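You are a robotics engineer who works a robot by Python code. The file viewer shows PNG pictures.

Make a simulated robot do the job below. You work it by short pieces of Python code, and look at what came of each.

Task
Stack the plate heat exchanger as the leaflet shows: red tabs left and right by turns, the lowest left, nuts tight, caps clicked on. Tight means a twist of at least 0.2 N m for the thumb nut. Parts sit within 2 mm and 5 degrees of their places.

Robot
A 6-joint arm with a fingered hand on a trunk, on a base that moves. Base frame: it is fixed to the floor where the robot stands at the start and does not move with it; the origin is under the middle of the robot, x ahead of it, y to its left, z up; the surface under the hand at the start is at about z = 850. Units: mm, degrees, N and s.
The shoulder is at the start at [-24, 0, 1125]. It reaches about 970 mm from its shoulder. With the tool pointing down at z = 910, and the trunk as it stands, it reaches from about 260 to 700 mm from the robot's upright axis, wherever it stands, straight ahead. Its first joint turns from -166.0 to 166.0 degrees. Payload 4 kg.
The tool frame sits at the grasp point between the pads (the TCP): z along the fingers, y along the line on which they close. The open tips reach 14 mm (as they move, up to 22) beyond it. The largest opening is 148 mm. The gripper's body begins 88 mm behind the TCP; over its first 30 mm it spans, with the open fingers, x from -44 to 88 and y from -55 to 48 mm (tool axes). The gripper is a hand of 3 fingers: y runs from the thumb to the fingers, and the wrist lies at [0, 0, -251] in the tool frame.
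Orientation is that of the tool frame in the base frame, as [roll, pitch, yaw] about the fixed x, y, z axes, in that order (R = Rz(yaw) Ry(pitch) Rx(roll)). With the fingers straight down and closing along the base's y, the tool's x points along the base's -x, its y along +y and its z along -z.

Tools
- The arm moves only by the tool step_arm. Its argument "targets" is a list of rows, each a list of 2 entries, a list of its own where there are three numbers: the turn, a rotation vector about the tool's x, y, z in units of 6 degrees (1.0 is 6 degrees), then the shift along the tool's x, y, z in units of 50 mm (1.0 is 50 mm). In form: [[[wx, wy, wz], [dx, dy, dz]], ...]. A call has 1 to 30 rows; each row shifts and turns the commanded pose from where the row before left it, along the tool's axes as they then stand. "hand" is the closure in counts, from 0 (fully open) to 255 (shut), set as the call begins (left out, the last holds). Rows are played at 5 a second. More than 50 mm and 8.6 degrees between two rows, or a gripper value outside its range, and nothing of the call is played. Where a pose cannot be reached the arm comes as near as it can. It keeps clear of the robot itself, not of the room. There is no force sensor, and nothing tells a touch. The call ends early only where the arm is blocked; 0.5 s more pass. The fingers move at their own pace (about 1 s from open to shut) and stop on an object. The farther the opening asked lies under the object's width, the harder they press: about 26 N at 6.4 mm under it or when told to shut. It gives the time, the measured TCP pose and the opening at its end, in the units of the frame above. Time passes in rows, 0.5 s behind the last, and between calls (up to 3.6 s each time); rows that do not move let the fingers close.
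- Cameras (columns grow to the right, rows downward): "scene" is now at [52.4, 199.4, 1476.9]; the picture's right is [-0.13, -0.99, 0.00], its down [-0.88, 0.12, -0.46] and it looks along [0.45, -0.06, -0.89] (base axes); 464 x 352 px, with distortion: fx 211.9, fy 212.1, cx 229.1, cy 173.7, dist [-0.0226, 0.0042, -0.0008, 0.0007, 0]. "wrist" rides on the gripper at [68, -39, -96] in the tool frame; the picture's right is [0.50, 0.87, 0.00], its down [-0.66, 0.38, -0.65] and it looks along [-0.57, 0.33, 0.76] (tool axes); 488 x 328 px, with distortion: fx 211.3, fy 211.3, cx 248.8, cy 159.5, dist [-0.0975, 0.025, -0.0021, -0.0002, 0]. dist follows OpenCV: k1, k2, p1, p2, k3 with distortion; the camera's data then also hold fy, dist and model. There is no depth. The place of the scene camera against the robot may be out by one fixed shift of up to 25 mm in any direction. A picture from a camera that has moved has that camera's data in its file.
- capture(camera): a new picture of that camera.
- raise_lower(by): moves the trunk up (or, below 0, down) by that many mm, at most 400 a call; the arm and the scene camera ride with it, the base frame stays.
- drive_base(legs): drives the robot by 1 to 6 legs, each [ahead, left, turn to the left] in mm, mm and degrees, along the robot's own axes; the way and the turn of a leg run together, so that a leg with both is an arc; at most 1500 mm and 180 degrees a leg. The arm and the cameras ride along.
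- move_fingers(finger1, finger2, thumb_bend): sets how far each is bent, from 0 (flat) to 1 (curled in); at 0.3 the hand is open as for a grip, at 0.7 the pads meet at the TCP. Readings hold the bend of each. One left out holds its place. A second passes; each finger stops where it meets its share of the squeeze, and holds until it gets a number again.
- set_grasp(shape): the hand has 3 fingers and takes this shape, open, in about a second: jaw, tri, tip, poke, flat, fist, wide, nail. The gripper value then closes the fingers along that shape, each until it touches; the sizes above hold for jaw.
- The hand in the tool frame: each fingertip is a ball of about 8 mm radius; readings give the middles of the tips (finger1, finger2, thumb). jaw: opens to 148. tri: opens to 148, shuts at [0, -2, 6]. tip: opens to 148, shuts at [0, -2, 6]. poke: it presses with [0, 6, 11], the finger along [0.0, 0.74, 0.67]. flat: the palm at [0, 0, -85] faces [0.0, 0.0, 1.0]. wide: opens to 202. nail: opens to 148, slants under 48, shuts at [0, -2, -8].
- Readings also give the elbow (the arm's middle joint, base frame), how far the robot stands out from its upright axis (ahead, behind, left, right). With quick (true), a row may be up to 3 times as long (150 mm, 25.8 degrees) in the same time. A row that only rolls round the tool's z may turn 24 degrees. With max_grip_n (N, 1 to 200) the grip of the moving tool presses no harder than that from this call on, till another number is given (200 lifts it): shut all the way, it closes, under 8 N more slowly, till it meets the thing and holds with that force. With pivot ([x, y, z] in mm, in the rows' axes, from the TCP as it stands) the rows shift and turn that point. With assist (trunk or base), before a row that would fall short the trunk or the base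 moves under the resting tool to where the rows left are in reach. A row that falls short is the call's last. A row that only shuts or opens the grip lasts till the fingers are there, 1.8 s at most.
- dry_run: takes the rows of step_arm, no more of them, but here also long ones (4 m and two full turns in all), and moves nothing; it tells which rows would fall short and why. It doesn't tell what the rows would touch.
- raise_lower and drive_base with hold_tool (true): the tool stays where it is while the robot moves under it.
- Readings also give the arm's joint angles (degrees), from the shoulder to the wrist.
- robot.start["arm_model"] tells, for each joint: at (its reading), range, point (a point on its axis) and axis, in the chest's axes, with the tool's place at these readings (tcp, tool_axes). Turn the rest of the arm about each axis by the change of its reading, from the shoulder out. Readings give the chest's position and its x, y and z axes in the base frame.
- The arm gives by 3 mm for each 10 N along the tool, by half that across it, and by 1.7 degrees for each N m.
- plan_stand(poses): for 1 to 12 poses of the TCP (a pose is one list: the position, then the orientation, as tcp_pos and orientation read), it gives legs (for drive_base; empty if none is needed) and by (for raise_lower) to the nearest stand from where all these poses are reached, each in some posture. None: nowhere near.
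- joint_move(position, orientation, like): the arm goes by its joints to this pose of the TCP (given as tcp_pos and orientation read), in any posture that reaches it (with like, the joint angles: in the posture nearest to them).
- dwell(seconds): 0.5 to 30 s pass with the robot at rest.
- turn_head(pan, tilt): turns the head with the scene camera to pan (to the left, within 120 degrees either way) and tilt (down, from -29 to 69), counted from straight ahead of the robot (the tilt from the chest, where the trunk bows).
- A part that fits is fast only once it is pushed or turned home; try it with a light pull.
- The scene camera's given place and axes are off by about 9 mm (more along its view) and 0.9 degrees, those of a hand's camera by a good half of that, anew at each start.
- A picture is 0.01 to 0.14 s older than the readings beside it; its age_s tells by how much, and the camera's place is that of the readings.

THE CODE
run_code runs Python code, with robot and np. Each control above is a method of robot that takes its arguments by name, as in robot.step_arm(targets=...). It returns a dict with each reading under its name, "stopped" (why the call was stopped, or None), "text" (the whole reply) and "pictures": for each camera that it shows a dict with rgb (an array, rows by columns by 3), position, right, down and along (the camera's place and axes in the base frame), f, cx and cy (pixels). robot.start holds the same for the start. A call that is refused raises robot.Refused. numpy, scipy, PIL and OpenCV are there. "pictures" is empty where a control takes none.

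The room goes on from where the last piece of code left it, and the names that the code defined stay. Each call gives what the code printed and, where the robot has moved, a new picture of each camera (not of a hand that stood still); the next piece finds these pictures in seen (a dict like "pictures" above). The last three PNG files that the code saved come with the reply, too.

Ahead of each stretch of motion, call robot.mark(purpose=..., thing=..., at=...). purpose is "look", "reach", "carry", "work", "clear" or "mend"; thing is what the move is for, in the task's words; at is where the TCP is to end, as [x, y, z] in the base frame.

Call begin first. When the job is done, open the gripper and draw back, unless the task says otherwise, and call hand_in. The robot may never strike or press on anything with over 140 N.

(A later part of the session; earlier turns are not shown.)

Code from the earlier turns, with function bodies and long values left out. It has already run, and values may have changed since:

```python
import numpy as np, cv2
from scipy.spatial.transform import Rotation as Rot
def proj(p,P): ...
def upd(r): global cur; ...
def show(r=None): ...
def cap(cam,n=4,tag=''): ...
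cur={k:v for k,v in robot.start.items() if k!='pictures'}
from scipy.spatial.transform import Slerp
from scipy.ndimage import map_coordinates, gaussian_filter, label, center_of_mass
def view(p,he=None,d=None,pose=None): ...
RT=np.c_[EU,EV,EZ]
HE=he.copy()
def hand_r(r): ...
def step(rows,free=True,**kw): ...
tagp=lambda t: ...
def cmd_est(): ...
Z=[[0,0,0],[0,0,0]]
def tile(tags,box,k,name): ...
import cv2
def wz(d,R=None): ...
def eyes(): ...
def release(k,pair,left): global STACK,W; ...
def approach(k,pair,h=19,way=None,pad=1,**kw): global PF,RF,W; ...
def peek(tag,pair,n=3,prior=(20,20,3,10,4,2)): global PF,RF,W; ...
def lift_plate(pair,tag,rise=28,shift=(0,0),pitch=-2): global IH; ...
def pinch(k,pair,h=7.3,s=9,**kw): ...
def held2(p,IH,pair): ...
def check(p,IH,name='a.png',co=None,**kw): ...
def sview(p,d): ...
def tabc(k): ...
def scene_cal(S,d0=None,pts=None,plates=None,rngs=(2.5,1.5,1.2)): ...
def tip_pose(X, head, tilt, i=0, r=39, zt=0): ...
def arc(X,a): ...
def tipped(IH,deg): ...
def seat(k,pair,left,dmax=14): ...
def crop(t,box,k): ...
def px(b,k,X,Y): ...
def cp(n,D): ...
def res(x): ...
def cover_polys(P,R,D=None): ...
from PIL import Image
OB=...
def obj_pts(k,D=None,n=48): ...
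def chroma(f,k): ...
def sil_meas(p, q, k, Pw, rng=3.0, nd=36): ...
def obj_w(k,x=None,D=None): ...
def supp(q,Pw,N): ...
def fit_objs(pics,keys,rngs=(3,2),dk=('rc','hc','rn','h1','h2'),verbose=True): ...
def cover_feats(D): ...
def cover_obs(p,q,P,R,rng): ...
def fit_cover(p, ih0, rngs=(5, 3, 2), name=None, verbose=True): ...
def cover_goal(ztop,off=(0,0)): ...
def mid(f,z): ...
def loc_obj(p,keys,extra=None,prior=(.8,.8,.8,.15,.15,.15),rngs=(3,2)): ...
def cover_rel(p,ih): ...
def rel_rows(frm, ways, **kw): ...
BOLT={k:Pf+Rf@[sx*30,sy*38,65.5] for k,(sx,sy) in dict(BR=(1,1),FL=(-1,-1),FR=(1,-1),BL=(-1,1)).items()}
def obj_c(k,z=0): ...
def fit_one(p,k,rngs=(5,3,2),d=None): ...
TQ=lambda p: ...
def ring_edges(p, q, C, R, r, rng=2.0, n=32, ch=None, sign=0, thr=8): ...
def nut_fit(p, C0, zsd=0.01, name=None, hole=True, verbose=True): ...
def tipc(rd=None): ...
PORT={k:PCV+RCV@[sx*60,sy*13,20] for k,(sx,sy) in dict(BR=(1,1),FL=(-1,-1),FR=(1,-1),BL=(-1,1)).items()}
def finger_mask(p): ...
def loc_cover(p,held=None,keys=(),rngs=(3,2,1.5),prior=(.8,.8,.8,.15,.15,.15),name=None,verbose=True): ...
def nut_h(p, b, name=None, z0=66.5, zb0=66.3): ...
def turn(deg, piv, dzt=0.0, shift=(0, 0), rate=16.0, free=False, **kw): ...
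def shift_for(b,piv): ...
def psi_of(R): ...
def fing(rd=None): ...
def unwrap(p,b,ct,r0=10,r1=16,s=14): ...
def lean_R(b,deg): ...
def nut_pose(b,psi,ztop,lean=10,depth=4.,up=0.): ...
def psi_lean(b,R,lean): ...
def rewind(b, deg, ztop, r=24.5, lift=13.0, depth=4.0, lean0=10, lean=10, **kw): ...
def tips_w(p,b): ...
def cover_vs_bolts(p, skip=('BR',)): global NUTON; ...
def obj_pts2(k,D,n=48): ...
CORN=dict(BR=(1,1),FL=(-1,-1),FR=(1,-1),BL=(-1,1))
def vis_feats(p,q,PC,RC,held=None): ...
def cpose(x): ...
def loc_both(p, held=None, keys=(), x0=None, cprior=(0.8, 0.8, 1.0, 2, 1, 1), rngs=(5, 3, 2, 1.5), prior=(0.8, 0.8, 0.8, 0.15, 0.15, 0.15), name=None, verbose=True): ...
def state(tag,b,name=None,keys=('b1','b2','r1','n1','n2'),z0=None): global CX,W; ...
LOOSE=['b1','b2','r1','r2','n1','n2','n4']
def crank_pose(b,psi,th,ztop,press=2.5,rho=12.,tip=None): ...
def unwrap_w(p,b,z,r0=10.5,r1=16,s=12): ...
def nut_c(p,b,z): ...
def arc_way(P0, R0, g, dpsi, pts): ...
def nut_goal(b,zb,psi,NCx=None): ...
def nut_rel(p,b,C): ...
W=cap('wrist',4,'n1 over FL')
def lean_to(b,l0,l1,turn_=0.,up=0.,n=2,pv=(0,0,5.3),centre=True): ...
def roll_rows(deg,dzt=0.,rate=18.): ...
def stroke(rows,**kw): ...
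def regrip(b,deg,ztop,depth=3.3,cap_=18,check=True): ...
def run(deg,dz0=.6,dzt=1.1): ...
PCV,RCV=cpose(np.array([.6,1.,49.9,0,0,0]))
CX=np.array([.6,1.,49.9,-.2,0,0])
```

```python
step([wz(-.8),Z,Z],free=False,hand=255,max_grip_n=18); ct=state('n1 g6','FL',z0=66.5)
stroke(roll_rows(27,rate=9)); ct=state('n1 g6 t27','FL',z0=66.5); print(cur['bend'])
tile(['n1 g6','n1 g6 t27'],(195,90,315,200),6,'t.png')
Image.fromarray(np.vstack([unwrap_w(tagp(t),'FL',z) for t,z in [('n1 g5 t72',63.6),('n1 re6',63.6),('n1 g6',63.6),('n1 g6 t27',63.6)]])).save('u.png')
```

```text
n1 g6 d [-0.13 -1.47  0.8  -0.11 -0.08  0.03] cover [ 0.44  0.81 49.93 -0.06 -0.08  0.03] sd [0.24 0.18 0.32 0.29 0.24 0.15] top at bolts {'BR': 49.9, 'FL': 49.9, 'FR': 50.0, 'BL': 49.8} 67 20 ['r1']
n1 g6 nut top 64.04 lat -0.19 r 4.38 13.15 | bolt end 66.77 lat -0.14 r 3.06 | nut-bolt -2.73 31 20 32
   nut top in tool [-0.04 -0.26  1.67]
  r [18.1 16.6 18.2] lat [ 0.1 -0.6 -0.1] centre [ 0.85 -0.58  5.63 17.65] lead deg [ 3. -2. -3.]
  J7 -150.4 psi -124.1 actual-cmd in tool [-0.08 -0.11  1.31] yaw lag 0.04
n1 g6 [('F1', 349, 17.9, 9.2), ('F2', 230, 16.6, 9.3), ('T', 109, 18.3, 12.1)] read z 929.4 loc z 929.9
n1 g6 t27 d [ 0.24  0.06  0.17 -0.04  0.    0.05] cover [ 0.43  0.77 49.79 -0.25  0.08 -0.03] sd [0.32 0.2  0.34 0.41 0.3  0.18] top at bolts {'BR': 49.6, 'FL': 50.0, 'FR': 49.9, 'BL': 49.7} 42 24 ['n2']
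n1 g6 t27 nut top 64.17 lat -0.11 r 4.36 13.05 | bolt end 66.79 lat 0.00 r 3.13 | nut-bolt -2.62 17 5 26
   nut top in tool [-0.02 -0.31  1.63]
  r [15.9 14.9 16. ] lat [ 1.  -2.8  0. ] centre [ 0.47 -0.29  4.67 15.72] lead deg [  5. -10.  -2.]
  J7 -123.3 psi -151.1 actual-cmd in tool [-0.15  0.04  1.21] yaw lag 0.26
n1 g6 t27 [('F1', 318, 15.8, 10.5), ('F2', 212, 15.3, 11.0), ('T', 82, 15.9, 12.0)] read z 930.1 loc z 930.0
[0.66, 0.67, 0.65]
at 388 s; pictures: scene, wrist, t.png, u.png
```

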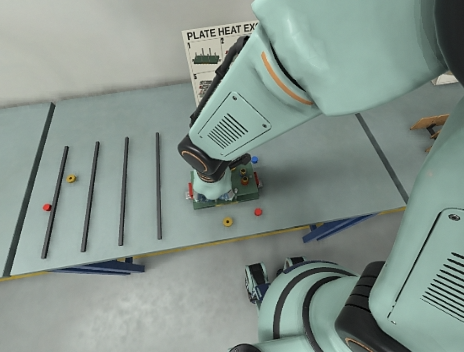

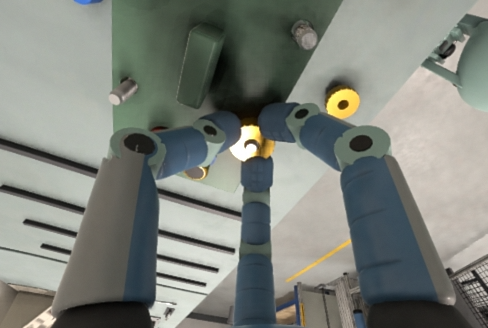

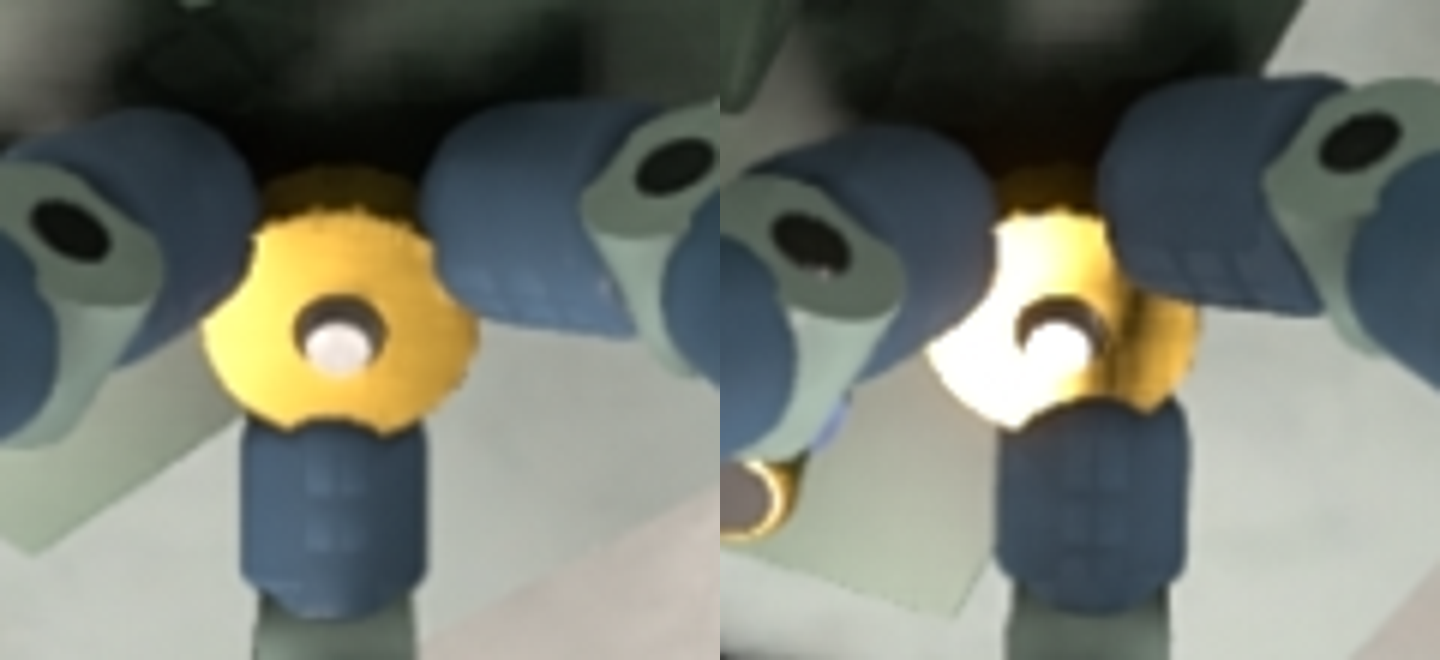

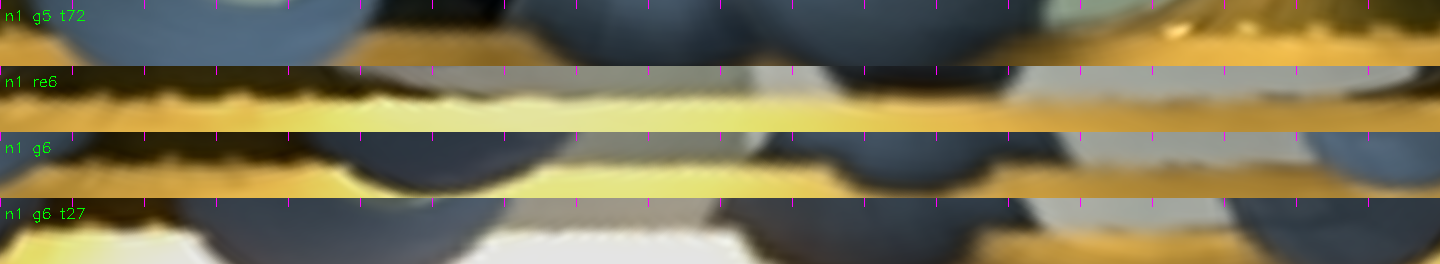

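```python
for i in range(4):
    upd(robot.dwell(seconds=0.5)); fing(); cap('wrist',1,'j%d'%i)
tile(['j0','j1','j2','j3'],(195,90,315,190),5,'t.png')
```

```text
r [-3.3  4.2 12.7] lat [ 6.9 11.9  0.4] centre [-1.54 -3.64 -0.03  9.26] lead deg [91. 59. 12.]
  r [-3.5 12.2 16.8] lat [3.9 7.4 0.2] centre [-7.66 -9.09  3.93 11.01] lead deg [ 46. -23.  46.]
  r [-4.7  9.5 11.1] lat [ 1.8  8.3 -0.6] centre [-7.34 -7.89  2.33  7.47] lead deg [ 42. -17.  65.]
  r [-3.4 10.1 13.2] lat [ 0.7  9.3 -0.2] centre [-7.13 -8.53  3.7   8.36] lead deg [ 33. -11.  56.]
at 390 s; pictures: scene, wrist, t.png
```

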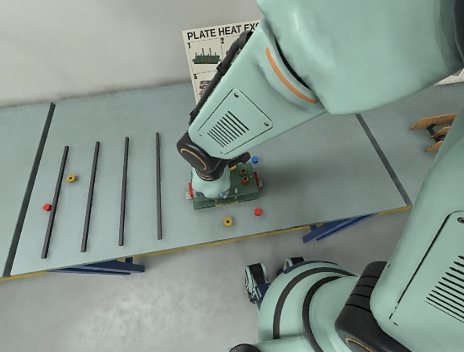

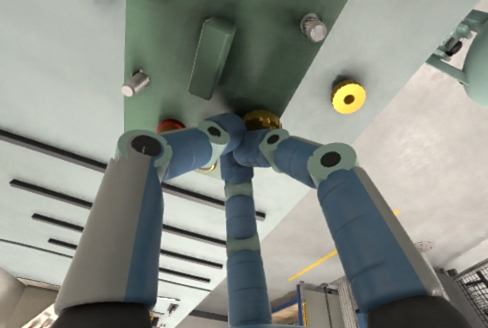

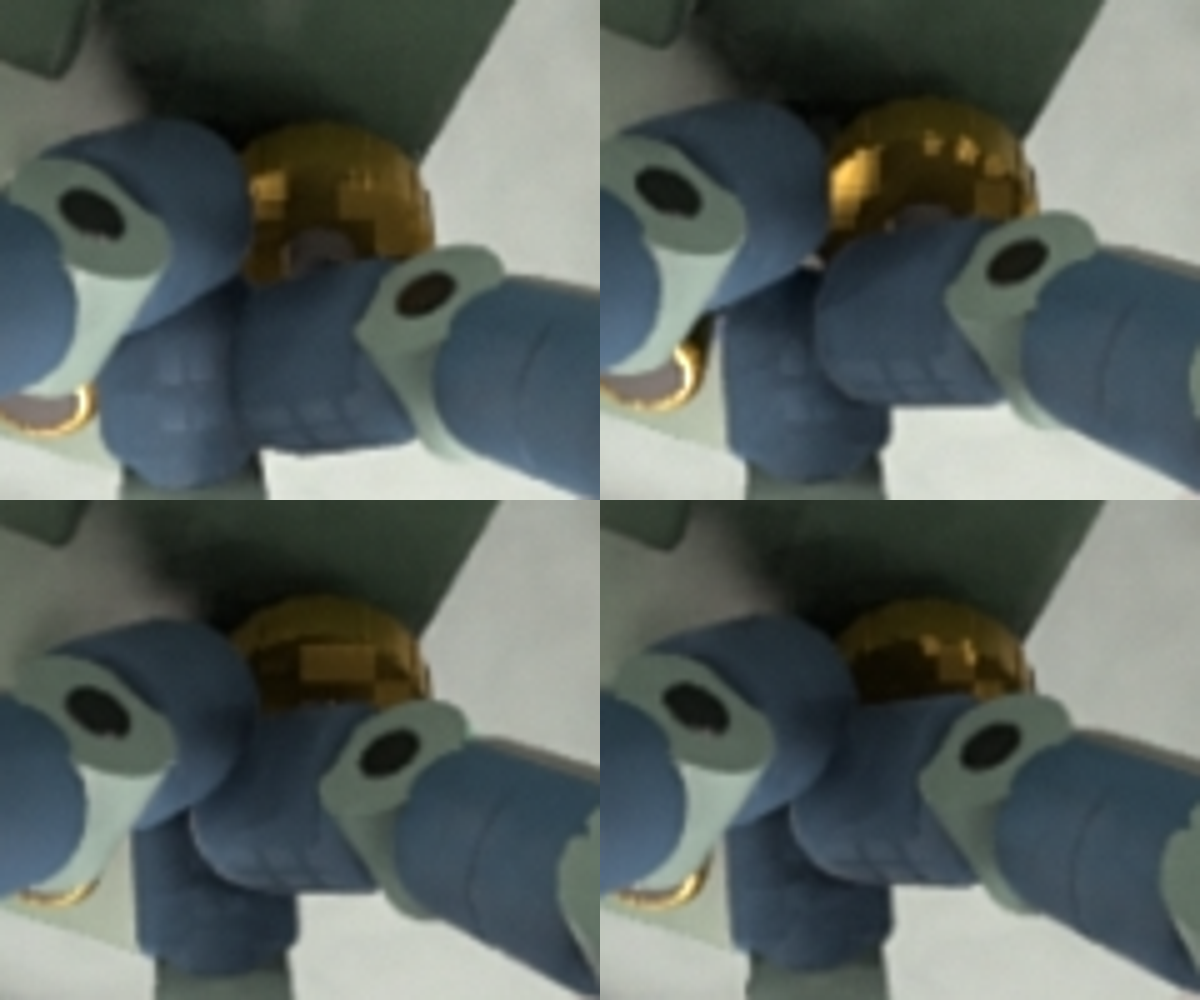

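```python
P0,R0=cmd_est(); robot.mark(purpose='mend',thing='thumb nut',at=(P0+[0,0,16]).tolist())
step([wz(8),wz(8),Z],hand=hand_r(24.5),free=True); show()
for i in range(6):
    cap('wrist',1,'k%d'%i)
    if i in (1,3): upd(robot.dwell(seconds=0.5))
for i in range(6):
    p=tagp('k%d'%i); loc_both(p,keys=['n2','r1','b1'],rngs=(3,2)); nut_h(p,'FL',z0=66.5)
Image.fromarray(np.vstack([unwrap_w(tagp('k%d'%i),'FL',63.6) for i in range(6)])).save('u.png')
tile(['k0','k2','k4','k5'],(195,70,315,170),5,'t.png')
```

```text
t 391.9 stopped None tcp [386.8, 20.8, 946.1] uvz [ 123.1 -134.4  946.1] ori [-176.6, 2.2, -61.1] w 31.4 jaw bend [0.61, 0.61, 0.61] 
 tips [[21.4, 12.0, 6.0], [-20.7, 12.5, 5.7], [-0.2, -24.3, 6.3]] 
 q [-38.5, 11.7, 0.0, 130.7, -12.0, 28.2, -124.1] base [295.5, -328.7, 36.5] chest [251.6, -361.6, 1129.4]
k0 d [ 0.01 -0.41  0.13 -0.06  0.06  0.08] cover [ 0.43  0.97 49.89 -0.5  -0.04  0.12] sd [0.32 0.19 0.39 0.38 0.32 0.18] top at bolts {'BR': 49.6, 'FL': 50.2, 'FR': 50.2, 'BL': 49.5} 52 42 ['n2']
k0 nut top 63.44 lat 0.31 r 4.06 12.92 | bolt end 66.63 lat 0.01 r 3.08 | nut-bolt -3.19 26 22 31
   nut top in tool [ 2.56  1.39 18.62]
k1 d [ 0.02 -0.43  0.2  -0.06  0.06  0.08] cover [ 0.43  0.97 49.95 -0.5  -0.05  0.1 ] sd [0.32 0.2  0.39 0.38 0.32 0.19] top at bolts {'BR': 49.6, 'FL': 50.3, 'FR': 50.3, 'BL': 49.6} 52 40 ['n2']
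k1 nut top 63.49 lat 0.34 r 4.07 12.90 | bolt end 66.69 lat 0.01 r 3.08 | nut-bolt -3.19 29 22 31
   nut top in tool [ 2.55  1.41 18.62]
k2 d [-0.47 -0.59 -0.06 -0.06  0.03  0.08] cover [ 0.43  0.77 49.88 -0.5   0.03  0.01] sd [0.32 0.21 0.39 0.39 0.33 0.19] top at bolts {'BR': 49.5, 'FL': 50.2, 'FR': 50.2, 'BL': 49.6} 50 39 ['n2']
k2 nut top 63.67 lat 0.62 r 3.79 12.99 | bolt end 66.96 lat 0.06 r 3.05 | nut-bolt -3.30 26 21 32
   nut top in tool [ 2.8   1.05 18.2 ]
k3 d [-0.35 -0.46 -0.13 -0.09  0.06  0.09] cover [ 0.38  0.9  49.78 -0.48  0.03  0.03] sd [0.32 0.21 0.4  0.44 0.34 0.18] top at bolts {'BR': 49.4, 'FL': 50.1, 'FR': 50.1, 'BL': 49.5} 51 38 ['n2']
k3 nut top 63.56 lat 0.55 r 3.63 13.02 | bolt end 66.87 lat -0.15 r 3.08 | nut-bolt -3.31 25 21 32
   nut top in tool [ 2.83  1.14 18.23]
k4 d [-0.28 -0.65  0.06 -0.05  0.05  0.07] cover [ 0.53  0.84 49.93 -0.44  0.06  0.  ] sd [0.33 0.2  0.39 0.39 0.32 0.18] top at bolts {'BR': 49.6, 'FL': 50.3, 'FR': 50.2, 'BL': 49.7} 52 36 ['n2']
k4 nut top 63.54 lat 0.58 r 3.81 13.03 | bolt end 66.83 lat 0.02 r 3.04 | nut-bolt -3.29 26 21 32
   nut top in tool [ 2.66  1.17 18.45]
k5 d [-0.24 -0.68  0.09 -0.05  0.05  0.07] cover [ 0.55  0.85 49.95 -0.4   0.05 -0.01] sd [0.32 0.2  0.39 0.39 0.33 0.19] top at bolts {'BR': 49.7, 'FL': 50.2, 'FR': 50.2, 'BL': 49.7} 51 39 ['n2']
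k5 nut top 63.48 lat 0.57 r 3.76 13.07 | bolt end 66.70 lat 0.02 r 3.01 | nut-bolt -3.22 25 21 32
   nut top in tool [ 2.62  1.19 18.54]
at 393 s; pictures: scene, wrist, u.png, t.png
```

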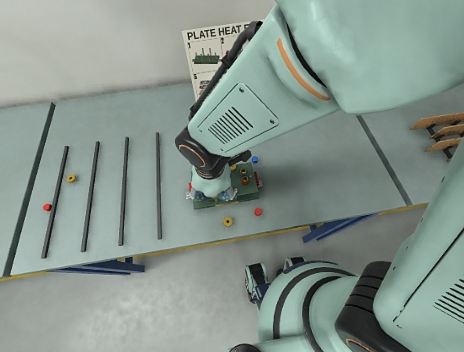

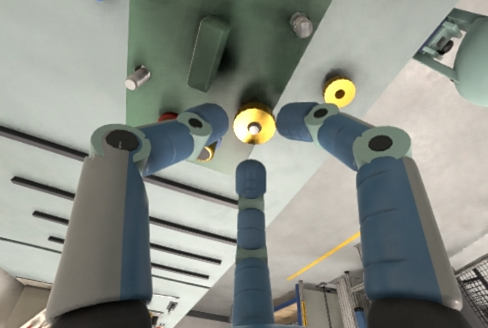

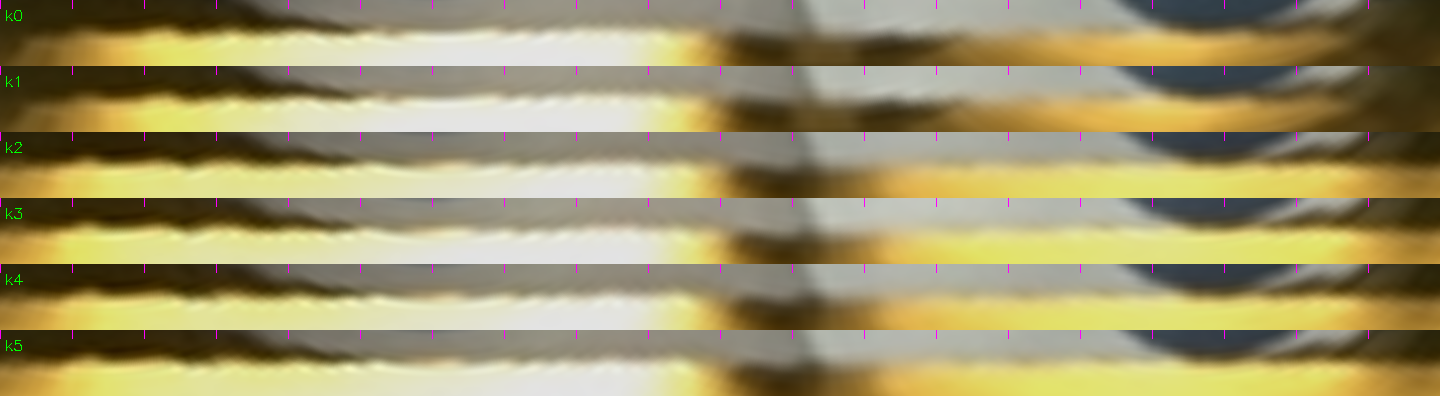

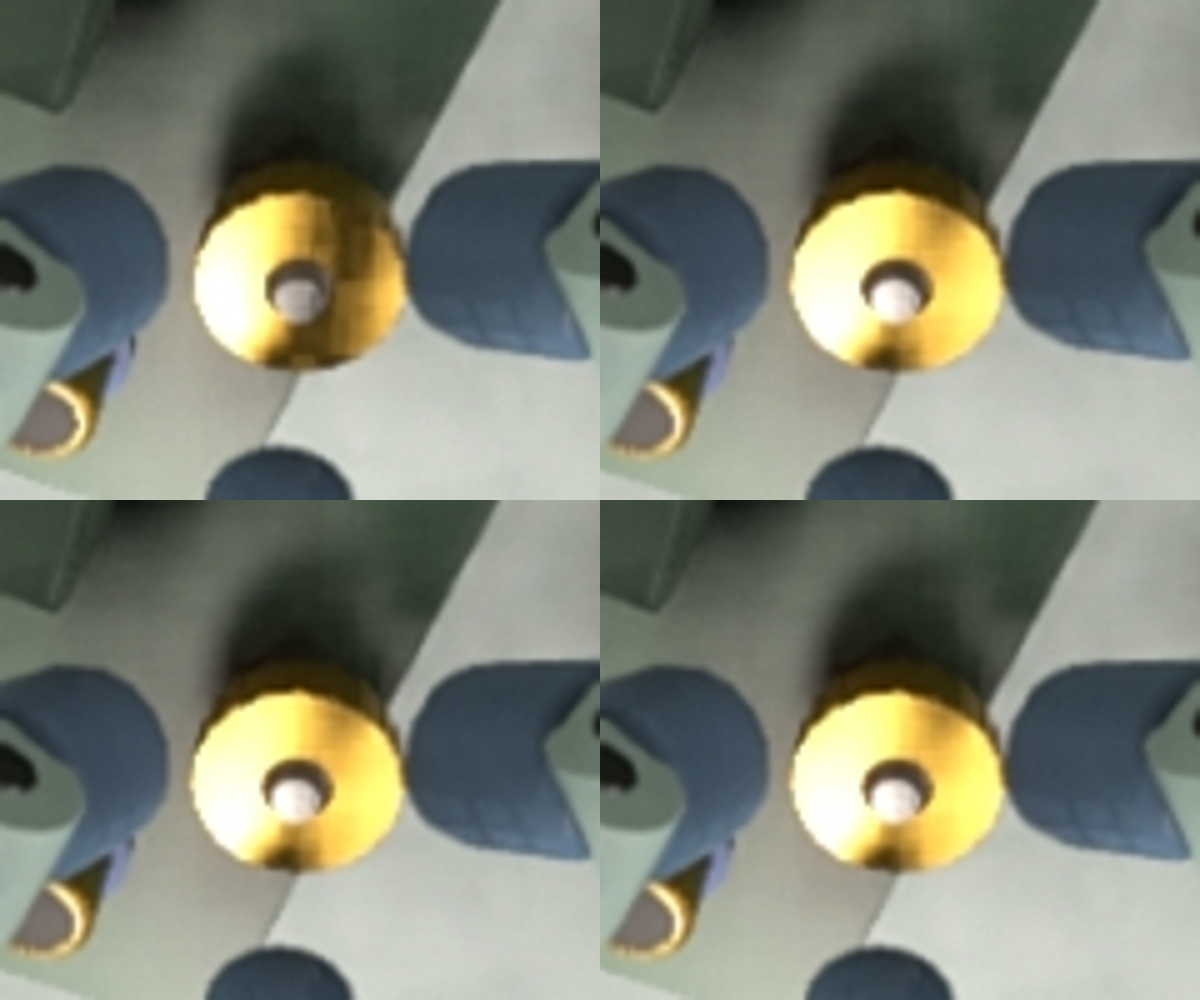

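```python
def rib_phase(p,b,z=63.7,verbose=True):
    # phase (mod 18 degrees, anticlockwise from +u) of the ribs on the side that faces the camera
    q=view(p,HE,p['d3']); ct=nut_c(p,b,z); v=RT.T@(q['position']-ct); a0=np.degrees(np.arctan2(v[1],v[0])); a=np.arange(a0-45,a0+45,.25); res=[]
    fm=cv2.erode(finger_mask(p),np.ones((5,5))); f=p['rgbf']; g=(f[...,0]+f[...,1])/2; yel=chroma(f,'n')
    rr=np.array([12.9,13.2,13.5,13.8]); X=ct+np.stack([np.outer(rr,np.cos(np.radians(a))),np.outer(rr,np.sin(np.radians(a))),np.zeros((4,len(a)))],-1)@RT.T; uv=proj(q,X).astype(np.float32)
    y=cv2.remap(g.astype(np.float32),uv[...,0],uv[...,1],cv2.INTER_CUBIC).mean(0); ok=cv2.remap((f[...,2]-f[...,0]).astype(np.float32),uv[...,0],uv[...,1],cv2.INTER_LINEAR).max(0)<-8
    y=np.log(y+10); w=gaussian_filter(ok*1.,8)>.97; y=(y-gaussian_filter(y*w,36)/(gaussian_filter(w*1.,36)+1e-6))*w
    c=(y*np.exp(1j*np.radians(a*20))).sum(); ph=(np.degrees(np.angle(c))/20)%18; qual=abs(c)/np.sqrt((y**2).sum()*max(w.sum(),1)/2+1e-9)
    if verbose: print(p['tag'],'rib phase %.1f'%ph,'quality %.2f'%qual,'span',int(w.sum()/4))
    return ph
for t in ['n1 t960','n1 t1140','n1 t1221','n1 t1248','n1 t1274','n1 g5','n1 g5 t45','n1 g5 t72','n1 re6','n1 g6','n1 g6 t27','k0','k5']: rib_phase(tagp(t),'FL')
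for t in ['n3 re4','n3 g5','n3 g5 t99','n3 g5 t144','n3 g5 t180','n3 back','n3 crank pre','n3 crank 1','n3 crank 2','n1 t60','n1 t645','n1 t1248','n1 g5 t72']:
    p=tagp(t)
    if 'd3' in p:
        try: rib_phase(p,'BR',63.4)
        except Exception as e: print(t,'--')
```

```text
n1 t960 rib phase 14.1 quality 0.51 span 56
n1 t1140 rib phase 14.9 quality 0.87 span 45
n1 t1221 rib phase 14.0 quality 0.90 span 39
n1 t1248 rib phase 5.4 quality 0.19 span 40
n1 t1274 rib phase 4.9 quality 0.48 span 40
n1 g5 rib phase 17.0 quality 0.81 span 71
n1 g5 t45 rib phase 14.4 quality 0.35 span 33
n1 g5 t72 rib phase 4.8 quality 0.90 span 77
n1 re6 rib phase 5.8 quality 0.92 span 90
n1 g6 rib phase 6.3 quality 0.87 span 66
n1 g6 t27 rib phase 3.8 quality 0.83 span 39
k0 rib phase 3.4 quality 0.40 span 90
k5 rib phase 3.1 quality 0.54 span 90
n3 re4 rib phase 9.6 quality 0.64 span 90
n3 g5 rib phase 8.7 quality 0.53 span 90
n3 g5 t99 rib phase 5.7 quality 0.95 span 39
n3 g5 t144 rib phase 6.1 quality 0.86 span 47
n3 g5 t180 rib phase 9.3 quality 0.89 span 50
n3 back rib phase 15.1 quality 0.90 span 66
n3 crank pre rib phase 15.7 quality 0.88 span 90
n3 crank 1 rib phase 16.7 quality 0.92 span 90
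n3 crank 2 rib phase 17.4 quality 0.92 span 90
n1 t60 rib phase 1.5 quality 0.94 span 66
n1 t645 rib phase 8.9 quality 0.91 span 58
n1 t1248 rib phase 13.0 quality 0.87 span 90
n1 g5 t72 rib phase 12.6 quality 0.90 span 90
at 393 s; pictures: none, as the robot has not moved
```

```python
def down_to(b,psi,ztop,depth,lean,n=3):
    P0,R0=cmd_est(); g=nut_pose(b,psi,ztop,lean,depth); sl=Slerp([0,1],Rot.from_matrix([R0,g[1]])); ang=np.degrees(Rot.from_matrix(R0.T@g[1]).magnitude()); m=max(1,int(np.ceil(ang/8.3)))
    ways=[((P0+(g[0]-P0)*f)*[1,1,0]+[0,0,P0[2]+(g[0][2]+9-P0[2])*f],sl(f).as_matrix()) for f in np.arange(1,m+1)/m]+[(g[0]+[0,0,3.5],g[1]),g]
    return rel_rows((P0,R0),ways)
def twist(b,deg=24,cap_=200,tag='tw',rate=12):
    step([Z,Z],free=False,hand=255,max_grip_n=cap_); fing()
    step(roll_rows(deg,rate=rate),free=False); fing(); p=cap('wrist',1,tag+' held'); rd=dict(cur)
    step([Z,Z],free=False,hand=hand_r(23.5))
    ct=state(tag,b,z0=66.5); rib_phase(W,b); loc_both(p,held=(np.array([0,0,2.2]),13.3,9),keys=[k for k in LOOSE if k!='n4'],verbose=False); rib_phase(p,b)
    print('  held: hand off centre in tool',(p['loc'][1].T@(p['loc'][0]-W['loc'][0])).round(2))
robot.mark(purpose='work',thing='thumb nut',at=nut_pose('FL',236,63.7,4,3.2)[0].tolist())
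step(down_to('FL',236,63.7,3.1,4),free=False); ct=state('n1 re7','FL',z0=66.5); rib_phase(W,'FL')
twist('FL',tag='n1 tw1')
tile(['n1 tw1 held','n1 tw1'],(195,90,315,200),6,'t.png')
```

```text
n1 re7 d [-0.18 -1.15  0.36 -0.1  -0.05  0.04] cover [ 0.55  0.6  49.71 -0.02  0.05  0.06] sd [0.24 0.19 0.32 0.3  0.24 0.15] top at bolts {'BR': 49.7, 'FL': 49.8, 'FR': 49.7, 'BL': 49.7} 63 20 ['r1']
n1 re7 nut top 64.11 lat -0.01 r 4.45 13.06 | bolt end 66.71 lat 0.14 r 3.00 | nut-bolt -2.60 32 32 32
   nut top in tool [1.17 0.32 3.26]
  r [24.5 24.2 24.3] lat [-0.3 -0.5 -0.2] centre [ 0.2   0.04  6.   24.34] lead deg [-1. -1. -1.]
  J7 -150.8 psi -124.0 actual-cmd in tool [-1.19 -0.51  0.04] yaw lag -0.08
n1 re7 [('F1', 349, 23.2, 10.5), ('F2', 227, 25.0, 11.1), ('T', 112, 24.8, 12.8)] read z 931.0 loc z 931.6
n1 re7 rib phase 2.8 quality 0.90 span 90
  r [18.4 16.  18.3] lat [-0.3 -0.1 -0.4] centre [ 1.4  -0.79  5.93 17.61] lead deg [ 3. -0. -6.]
  r [17.9 15.5 15.1] lat [-5.6 -5.4  0.3] centre [ 1.86  1.47  5.33 16.65] lead deg [-21. -11.  -5.]
n1 tw1 d [ 0.26 -1.22 -0.3  -0.04  0.03 -0.06] cover [ 0.58  0.89 49.94 -0.34 -0.02 -0.04] sd [0.34 0.17 0.34 0.35 0.29 0.18] top at bolts {'BR': 49.7, 'FL': 50.2, 'FR': 50.2, 'BL': 49.7} 47 19 ['n2']
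n1 tw1 nut top 63.67 lat 0.05 r 4.30 12.90 | bolt end 66.66 lat 0.01 r 3.16 | nut-bolt -3.00 15 13 27
   nut top in tool [1.07 0.07 2.87]
  r [22.5 22.3 21.9] lat [-1.6 -0.4  0. ] centre [ 0.18  0.36  5.53 22.27] lead deg [-5. -0. -0.]
  J7 -126.1 psi -148.1 actual-cmd in tool [-1.13 -0.15  0.87] yaw lag -0.09
n1 tw1 [('F1', 328, 21.4, 8.7), ('F2', 204, 23.2, 11.7), ('T', 87, 22.0, 13.0)] read z 930.5 loc z 930.7
n1 tw1 rib phase 3.1 quality 0.85 span 90
n1 tw1 held rib phase 3.5 quality 0.91 span 49
  held: hand off centre in tool [-0.17  0.05  0.06]
at 398 s; pictures: scene, wrist, t.png
```

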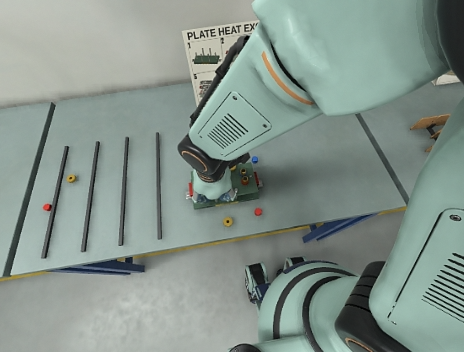

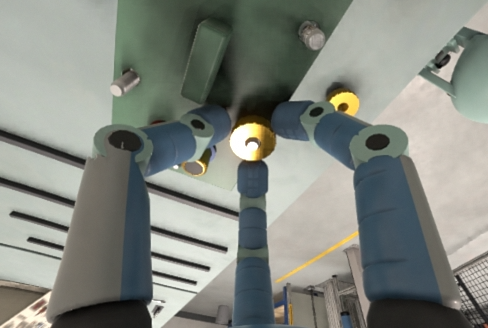

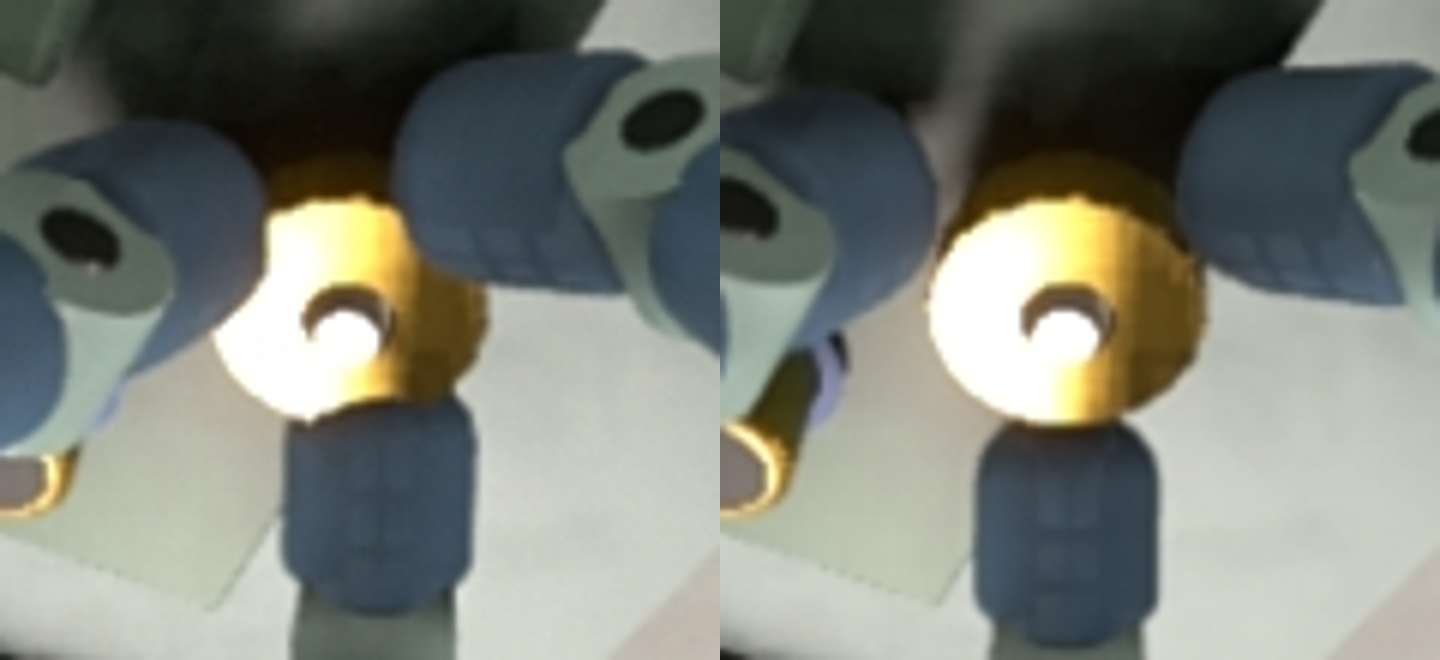

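```python
import inspect
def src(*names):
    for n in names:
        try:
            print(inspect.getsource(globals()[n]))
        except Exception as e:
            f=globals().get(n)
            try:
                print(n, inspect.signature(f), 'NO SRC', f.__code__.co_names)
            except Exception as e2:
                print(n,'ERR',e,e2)
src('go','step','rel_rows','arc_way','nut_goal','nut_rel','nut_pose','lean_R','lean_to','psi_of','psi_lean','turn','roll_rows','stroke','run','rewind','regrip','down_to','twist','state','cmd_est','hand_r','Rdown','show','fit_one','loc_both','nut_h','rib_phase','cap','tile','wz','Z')
```

```text
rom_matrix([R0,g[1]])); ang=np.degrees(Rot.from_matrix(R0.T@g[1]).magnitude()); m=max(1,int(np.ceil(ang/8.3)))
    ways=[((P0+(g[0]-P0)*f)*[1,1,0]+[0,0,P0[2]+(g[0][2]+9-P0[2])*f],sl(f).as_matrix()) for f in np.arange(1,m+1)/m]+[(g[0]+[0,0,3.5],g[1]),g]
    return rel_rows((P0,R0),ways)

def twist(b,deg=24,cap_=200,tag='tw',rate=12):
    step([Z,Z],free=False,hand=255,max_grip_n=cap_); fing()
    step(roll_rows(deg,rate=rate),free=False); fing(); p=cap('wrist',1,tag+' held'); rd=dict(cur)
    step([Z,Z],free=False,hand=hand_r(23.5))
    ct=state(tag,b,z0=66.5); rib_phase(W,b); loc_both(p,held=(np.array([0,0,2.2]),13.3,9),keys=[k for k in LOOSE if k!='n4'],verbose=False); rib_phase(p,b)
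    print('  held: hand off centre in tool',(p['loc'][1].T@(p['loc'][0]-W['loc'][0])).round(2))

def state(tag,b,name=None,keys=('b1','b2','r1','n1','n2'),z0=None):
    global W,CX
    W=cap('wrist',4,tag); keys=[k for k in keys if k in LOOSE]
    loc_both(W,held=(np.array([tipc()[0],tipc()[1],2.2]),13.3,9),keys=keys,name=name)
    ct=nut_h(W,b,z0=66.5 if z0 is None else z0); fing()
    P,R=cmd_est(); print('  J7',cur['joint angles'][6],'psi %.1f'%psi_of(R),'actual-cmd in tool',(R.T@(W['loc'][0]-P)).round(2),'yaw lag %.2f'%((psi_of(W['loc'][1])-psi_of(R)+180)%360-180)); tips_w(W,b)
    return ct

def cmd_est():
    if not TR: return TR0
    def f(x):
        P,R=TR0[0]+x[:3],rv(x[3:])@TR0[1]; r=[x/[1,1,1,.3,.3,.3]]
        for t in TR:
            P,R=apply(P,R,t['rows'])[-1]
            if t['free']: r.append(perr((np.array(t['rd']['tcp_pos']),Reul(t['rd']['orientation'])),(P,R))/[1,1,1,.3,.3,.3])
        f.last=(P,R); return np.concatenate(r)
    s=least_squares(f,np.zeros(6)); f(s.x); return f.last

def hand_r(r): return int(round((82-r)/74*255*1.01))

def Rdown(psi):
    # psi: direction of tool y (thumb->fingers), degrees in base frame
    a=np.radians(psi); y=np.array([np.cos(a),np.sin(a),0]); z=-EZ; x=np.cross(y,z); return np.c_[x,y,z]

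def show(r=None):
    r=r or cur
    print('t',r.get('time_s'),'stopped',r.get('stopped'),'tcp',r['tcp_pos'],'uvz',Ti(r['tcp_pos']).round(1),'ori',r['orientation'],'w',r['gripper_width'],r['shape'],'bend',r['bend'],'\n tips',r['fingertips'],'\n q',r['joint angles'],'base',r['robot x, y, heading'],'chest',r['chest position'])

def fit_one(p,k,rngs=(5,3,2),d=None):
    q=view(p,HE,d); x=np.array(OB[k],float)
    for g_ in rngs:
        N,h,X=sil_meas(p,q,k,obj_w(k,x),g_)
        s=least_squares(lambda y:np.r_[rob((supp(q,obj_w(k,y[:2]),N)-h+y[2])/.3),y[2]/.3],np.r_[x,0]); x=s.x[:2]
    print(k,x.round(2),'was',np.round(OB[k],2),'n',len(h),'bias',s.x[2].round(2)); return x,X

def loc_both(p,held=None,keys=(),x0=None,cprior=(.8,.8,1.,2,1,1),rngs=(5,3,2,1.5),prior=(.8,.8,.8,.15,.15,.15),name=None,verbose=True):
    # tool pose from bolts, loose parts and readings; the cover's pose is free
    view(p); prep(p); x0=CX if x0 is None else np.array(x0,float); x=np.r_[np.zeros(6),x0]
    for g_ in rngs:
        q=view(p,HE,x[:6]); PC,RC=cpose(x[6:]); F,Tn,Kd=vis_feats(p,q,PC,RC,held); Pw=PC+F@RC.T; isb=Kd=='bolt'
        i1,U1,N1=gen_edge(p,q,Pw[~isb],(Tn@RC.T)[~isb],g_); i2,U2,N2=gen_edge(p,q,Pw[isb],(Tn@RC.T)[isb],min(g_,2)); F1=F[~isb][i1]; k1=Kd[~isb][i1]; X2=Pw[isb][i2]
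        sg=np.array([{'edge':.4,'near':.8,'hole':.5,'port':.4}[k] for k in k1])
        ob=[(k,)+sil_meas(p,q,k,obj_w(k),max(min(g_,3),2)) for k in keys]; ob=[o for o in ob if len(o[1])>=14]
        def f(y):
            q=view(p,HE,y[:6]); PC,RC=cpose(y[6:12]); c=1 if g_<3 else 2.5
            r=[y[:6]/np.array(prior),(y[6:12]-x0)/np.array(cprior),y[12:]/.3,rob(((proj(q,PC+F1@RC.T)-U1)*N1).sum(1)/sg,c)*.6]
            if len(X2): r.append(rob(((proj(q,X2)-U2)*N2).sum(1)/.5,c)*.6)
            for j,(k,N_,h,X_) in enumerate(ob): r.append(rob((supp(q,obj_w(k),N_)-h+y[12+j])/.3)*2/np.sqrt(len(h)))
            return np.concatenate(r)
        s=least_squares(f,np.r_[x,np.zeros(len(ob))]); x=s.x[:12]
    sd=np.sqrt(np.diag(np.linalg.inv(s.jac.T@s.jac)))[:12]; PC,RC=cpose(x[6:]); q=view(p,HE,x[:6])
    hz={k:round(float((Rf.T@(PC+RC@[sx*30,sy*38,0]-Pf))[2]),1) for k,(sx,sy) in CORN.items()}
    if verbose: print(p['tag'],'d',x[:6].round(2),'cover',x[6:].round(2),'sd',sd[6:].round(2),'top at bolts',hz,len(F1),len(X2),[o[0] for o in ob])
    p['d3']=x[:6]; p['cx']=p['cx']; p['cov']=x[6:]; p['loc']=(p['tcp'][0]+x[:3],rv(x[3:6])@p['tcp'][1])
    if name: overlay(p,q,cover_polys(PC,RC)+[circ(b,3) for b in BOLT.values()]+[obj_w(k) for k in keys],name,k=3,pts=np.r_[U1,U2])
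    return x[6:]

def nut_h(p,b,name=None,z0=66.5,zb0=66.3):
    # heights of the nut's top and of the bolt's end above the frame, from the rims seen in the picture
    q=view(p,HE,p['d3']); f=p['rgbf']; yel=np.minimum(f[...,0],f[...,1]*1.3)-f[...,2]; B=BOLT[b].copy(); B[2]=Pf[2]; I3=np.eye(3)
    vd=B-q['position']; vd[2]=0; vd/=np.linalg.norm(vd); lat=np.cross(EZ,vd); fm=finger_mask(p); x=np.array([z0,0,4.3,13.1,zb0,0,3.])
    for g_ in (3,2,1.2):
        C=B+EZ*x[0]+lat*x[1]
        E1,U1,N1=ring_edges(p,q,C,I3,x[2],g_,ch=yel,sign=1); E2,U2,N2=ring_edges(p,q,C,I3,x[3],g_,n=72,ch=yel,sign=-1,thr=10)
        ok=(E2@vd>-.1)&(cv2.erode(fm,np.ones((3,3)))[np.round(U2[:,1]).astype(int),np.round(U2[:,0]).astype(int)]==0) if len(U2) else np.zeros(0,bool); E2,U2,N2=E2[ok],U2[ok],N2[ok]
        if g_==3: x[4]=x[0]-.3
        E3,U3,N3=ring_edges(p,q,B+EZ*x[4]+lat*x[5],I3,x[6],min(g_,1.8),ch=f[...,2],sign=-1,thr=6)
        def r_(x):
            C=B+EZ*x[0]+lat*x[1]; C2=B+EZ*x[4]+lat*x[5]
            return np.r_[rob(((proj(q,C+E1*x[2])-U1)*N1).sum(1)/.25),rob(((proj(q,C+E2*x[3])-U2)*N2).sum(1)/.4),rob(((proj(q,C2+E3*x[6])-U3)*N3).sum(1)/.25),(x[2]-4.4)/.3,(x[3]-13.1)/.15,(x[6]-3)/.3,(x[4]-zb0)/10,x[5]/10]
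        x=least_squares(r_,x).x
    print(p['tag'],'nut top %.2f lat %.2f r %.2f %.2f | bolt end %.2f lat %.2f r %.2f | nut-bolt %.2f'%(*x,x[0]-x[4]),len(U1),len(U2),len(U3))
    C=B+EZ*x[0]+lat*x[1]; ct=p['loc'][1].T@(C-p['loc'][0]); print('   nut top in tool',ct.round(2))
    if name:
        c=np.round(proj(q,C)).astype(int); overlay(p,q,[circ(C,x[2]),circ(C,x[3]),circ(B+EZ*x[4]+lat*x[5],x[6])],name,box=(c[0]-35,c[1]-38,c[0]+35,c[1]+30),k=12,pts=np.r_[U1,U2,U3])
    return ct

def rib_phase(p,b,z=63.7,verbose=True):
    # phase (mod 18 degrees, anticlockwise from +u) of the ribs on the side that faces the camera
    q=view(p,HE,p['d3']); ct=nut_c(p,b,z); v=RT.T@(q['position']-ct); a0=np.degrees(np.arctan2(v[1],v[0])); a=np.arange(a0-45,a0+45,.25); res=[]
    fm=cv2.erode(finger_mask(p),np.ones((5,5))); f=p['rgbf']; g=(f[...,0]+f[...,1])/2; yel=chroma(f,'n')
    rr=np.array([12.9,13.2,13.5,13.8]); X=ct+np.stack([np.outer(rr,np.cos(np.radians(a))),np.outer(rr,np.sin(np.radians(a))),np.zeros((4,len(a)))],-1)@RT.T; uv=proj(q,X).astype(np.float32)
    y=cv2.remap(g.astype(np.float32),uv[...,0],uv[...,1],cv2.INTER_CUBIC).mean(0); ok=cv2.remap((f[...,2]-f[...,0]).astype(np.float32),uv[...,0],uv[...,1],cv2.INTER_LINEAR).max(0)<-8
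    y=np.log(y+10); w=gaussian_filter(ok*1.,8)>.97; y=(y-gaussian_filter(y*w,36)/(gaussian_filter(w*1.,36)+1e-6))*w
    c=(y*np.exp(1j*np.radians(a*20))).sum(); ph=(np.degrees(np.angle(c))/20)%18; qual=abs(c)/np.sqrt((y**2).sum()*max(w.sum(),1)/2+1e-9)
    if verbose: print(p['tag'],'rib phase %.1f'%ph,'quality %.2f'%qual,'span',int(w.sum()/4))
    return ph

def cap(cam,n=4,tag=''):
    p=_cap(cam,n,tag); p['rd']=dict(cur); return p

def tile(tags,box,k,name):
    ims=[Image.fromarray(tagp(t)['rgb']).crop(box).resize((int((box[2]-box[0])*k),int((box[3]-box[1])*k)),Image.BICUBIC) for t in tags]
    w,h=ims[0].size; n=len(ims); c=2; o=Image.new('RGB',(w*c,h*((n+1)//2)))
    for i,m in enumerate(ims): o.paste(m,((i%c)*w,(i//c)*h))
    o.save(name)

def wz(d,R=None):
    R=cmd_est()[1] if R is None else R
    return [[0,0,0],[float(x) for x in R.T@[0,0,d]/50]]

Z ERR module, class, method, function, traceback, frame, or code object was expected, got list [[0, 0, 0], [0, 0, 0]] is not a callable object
at 398 s; pictures: none, as the robot has not moved
```

```python
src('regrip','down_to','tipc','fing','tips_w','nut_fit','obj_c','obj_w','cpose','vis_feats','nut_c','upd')
show(); print(BOLT, PORT, OB, PCV, RCV, CX, CORN)
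```

```text
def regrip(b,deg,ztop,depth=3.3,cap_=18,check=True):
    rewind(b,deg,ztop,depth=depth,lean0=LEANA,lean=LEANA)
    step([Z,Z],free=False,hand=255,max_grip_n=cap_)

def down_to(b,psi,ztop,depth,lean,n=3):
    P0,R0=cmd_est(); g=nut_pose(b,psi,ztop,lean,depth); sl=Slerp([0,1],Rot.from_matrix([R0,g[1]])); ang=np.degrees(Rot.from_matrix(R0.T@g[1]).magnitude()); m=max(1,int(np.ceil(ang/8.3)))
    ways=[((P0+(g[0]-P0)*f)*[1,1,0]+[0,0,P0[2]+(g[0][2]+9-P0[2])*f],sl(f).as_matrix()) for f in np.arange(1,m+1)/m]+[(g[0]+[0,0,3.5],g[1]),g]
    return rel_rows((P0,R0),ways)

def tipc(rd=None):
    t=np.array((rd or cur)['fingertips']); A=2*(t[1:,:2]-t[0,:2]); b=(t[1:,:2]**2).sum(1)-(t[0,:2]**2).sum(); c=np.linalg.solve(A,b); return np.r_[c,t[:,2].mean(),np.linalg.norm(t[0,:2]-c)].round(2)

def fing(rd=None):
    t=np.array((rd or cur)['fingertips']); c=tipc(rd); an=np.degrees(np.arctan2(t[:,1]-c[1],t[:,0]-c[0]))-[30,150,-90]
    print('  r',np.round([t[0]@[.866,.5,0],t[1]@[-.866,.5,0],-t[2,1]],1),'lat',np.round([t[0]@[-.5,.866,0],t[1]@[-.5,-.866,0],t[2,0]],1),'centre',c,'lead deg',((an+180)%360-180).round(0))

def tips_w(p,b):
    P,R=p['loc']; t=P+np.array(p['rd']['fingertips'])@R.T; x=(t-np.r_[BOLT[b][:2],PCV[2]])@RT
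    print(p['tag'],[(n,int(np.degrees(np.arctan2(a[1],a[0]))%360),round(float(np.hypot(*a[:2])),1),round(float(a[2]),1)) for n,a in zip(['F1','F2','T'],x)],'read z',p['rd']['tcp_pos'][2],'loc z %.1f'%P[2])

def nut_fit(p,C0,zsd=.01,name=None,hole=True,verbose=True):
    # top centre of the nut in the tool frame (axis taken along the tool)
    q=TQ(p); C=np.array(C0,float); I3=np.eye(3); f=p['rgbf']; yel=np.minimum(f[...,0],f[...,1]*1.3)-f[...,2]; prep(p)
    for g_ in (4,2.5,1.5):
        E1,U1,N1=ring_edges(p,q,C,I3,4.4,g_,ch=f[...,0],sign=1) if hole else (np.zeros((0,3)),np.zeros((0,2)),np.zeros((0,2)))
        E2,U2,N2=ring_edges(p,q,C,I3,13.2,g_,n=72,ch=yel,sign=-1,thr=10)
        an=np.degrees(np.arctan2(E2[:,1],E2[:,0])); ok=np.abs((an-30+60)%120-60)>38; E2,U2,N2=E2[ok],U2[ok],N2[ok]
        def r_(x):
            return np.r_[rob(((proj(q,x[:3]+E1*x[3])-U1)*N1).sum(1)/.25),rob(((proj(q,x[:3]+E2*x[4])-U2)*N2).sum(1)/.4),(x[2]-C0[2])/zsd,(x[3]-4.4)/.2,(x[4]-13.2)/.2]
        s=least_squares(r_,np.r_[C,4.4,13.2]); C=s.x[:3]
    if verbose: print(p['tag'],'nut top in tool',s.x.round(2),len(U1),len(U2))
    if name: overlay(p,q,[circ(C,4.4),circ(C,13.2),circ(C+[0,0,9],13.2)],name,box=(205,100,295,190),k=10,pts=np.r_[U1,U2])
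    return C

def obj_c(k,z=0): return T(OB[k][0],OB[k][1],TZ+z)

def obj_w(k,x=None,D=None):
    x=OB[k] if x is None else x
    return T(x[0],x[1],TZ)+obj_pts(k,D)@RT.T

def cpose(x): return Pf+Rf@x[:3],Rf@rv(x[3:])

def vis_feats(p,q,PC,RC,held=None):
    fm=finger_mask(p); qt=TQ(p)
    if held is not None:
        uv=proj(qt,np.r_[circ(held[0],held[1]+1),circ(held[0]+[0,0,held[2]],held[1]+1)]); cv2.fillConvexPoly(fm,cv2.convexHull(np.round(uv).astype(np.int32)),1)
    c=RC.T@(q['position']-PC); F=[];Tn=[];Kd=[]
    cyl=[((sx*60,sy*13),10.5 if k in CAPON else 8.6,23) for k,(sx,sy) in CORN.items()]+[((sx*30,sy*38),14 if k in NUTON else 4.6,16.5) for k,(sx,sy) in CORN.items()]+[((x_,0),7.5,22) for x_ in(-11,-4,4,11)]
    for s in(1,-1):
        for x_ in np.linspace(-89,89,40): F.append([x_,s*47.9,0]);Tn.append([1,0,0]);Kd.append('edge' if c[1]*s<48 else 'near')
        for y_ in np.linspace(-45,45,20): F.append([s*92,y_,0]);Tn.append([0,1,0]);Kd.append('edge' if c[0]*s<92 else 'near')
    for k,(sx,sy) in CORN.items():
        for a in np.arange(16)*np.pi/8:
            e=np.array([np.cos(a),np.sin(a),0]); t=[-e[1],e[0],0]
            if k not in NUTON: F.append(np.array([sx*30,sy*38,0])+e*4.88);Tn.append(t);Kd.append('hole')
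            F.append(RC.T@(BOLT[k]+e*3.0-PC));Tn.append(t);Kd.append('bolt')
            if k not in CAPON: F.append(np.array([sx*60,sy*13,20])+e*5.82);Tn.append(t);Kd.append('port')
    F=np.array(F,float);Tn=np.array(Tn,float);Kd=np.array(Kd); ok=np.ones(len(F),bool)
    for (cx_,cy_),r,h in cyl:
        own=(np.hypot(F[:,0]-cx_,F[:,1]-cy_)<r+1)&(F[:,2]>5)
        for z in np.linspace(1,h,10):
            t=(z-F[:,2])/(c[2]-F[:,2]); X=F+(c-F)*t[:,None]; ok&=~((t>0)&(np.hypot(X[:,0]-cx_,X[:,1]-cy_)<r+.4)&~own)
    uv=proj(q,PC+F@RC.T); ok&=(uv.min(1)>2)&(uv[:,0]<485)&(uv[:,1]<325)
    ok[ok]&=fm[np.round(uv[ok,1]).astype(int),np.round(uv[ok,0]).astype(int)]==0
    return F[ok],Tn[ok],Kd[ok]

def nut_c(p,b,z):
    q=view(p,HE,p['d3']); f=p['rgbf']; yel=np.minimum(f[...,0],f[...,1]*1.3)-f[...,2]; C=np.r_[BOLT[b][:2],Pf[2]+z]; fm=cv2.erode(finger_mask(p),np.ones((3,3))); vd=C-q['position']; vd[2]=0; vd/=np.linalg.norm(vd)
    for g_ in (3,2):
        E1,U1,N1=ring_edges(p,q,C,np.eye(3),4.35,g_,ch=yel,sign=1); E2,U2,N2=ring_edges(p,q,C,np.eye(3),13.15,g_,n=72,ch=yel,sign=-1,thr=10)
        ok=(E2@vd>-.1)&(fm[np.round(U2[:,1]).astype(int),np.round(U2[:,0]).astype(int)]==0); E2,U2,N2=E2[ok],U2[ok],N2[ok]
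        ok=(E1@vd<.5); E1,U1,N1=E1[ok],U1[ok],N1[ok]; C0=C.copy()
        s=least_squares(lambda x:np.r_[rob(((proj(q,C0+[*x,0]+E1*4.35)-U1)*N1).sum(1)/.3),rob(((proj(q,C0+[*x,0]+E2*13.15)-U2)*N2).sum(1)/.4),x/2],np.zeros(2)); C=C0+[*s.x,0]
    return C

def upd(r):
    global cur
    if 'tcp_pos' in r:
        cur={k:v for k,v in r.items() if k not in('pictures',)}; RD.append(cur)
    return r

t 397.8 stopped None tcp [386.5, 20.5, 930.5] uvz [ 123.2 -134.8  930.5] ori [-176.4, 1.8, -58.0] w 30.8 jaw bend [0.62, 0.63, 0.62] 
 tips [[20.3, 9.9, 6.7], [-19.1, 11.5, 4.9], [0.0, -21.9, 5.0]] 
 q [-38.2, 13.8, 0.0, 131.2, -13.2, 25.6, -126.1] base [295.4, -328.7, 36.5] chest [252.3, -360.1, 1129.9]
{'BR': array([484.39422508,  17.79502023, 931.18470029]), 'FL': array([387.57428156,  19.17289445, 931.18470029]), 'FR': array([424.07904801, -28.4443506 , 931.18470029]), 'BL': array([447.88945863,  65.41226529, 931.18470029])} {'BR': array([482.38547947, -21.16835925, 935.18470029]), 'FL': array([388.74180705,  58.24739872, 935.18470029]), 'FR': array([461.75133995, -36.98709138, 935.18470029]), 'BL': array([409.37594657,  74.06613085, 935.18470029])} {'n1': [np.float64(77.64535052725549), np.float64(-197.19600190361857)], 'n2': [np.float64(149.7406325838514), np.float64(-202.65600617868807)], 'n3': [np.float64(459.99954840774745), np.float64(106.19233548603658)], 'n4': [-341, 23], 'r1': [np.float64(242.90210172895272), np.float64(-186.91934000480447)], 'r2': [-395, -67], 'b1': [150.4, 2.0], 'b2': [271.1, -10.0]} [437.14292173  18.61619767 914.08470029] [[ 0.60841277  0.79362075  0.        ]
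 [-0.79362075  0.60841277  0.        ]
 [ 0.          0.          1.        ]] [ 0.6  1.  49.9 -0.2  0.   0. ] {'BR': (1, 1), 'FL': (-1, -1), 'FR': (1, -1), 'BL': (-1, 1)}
at 398 s; pictures: none, as the robot has not moved
```

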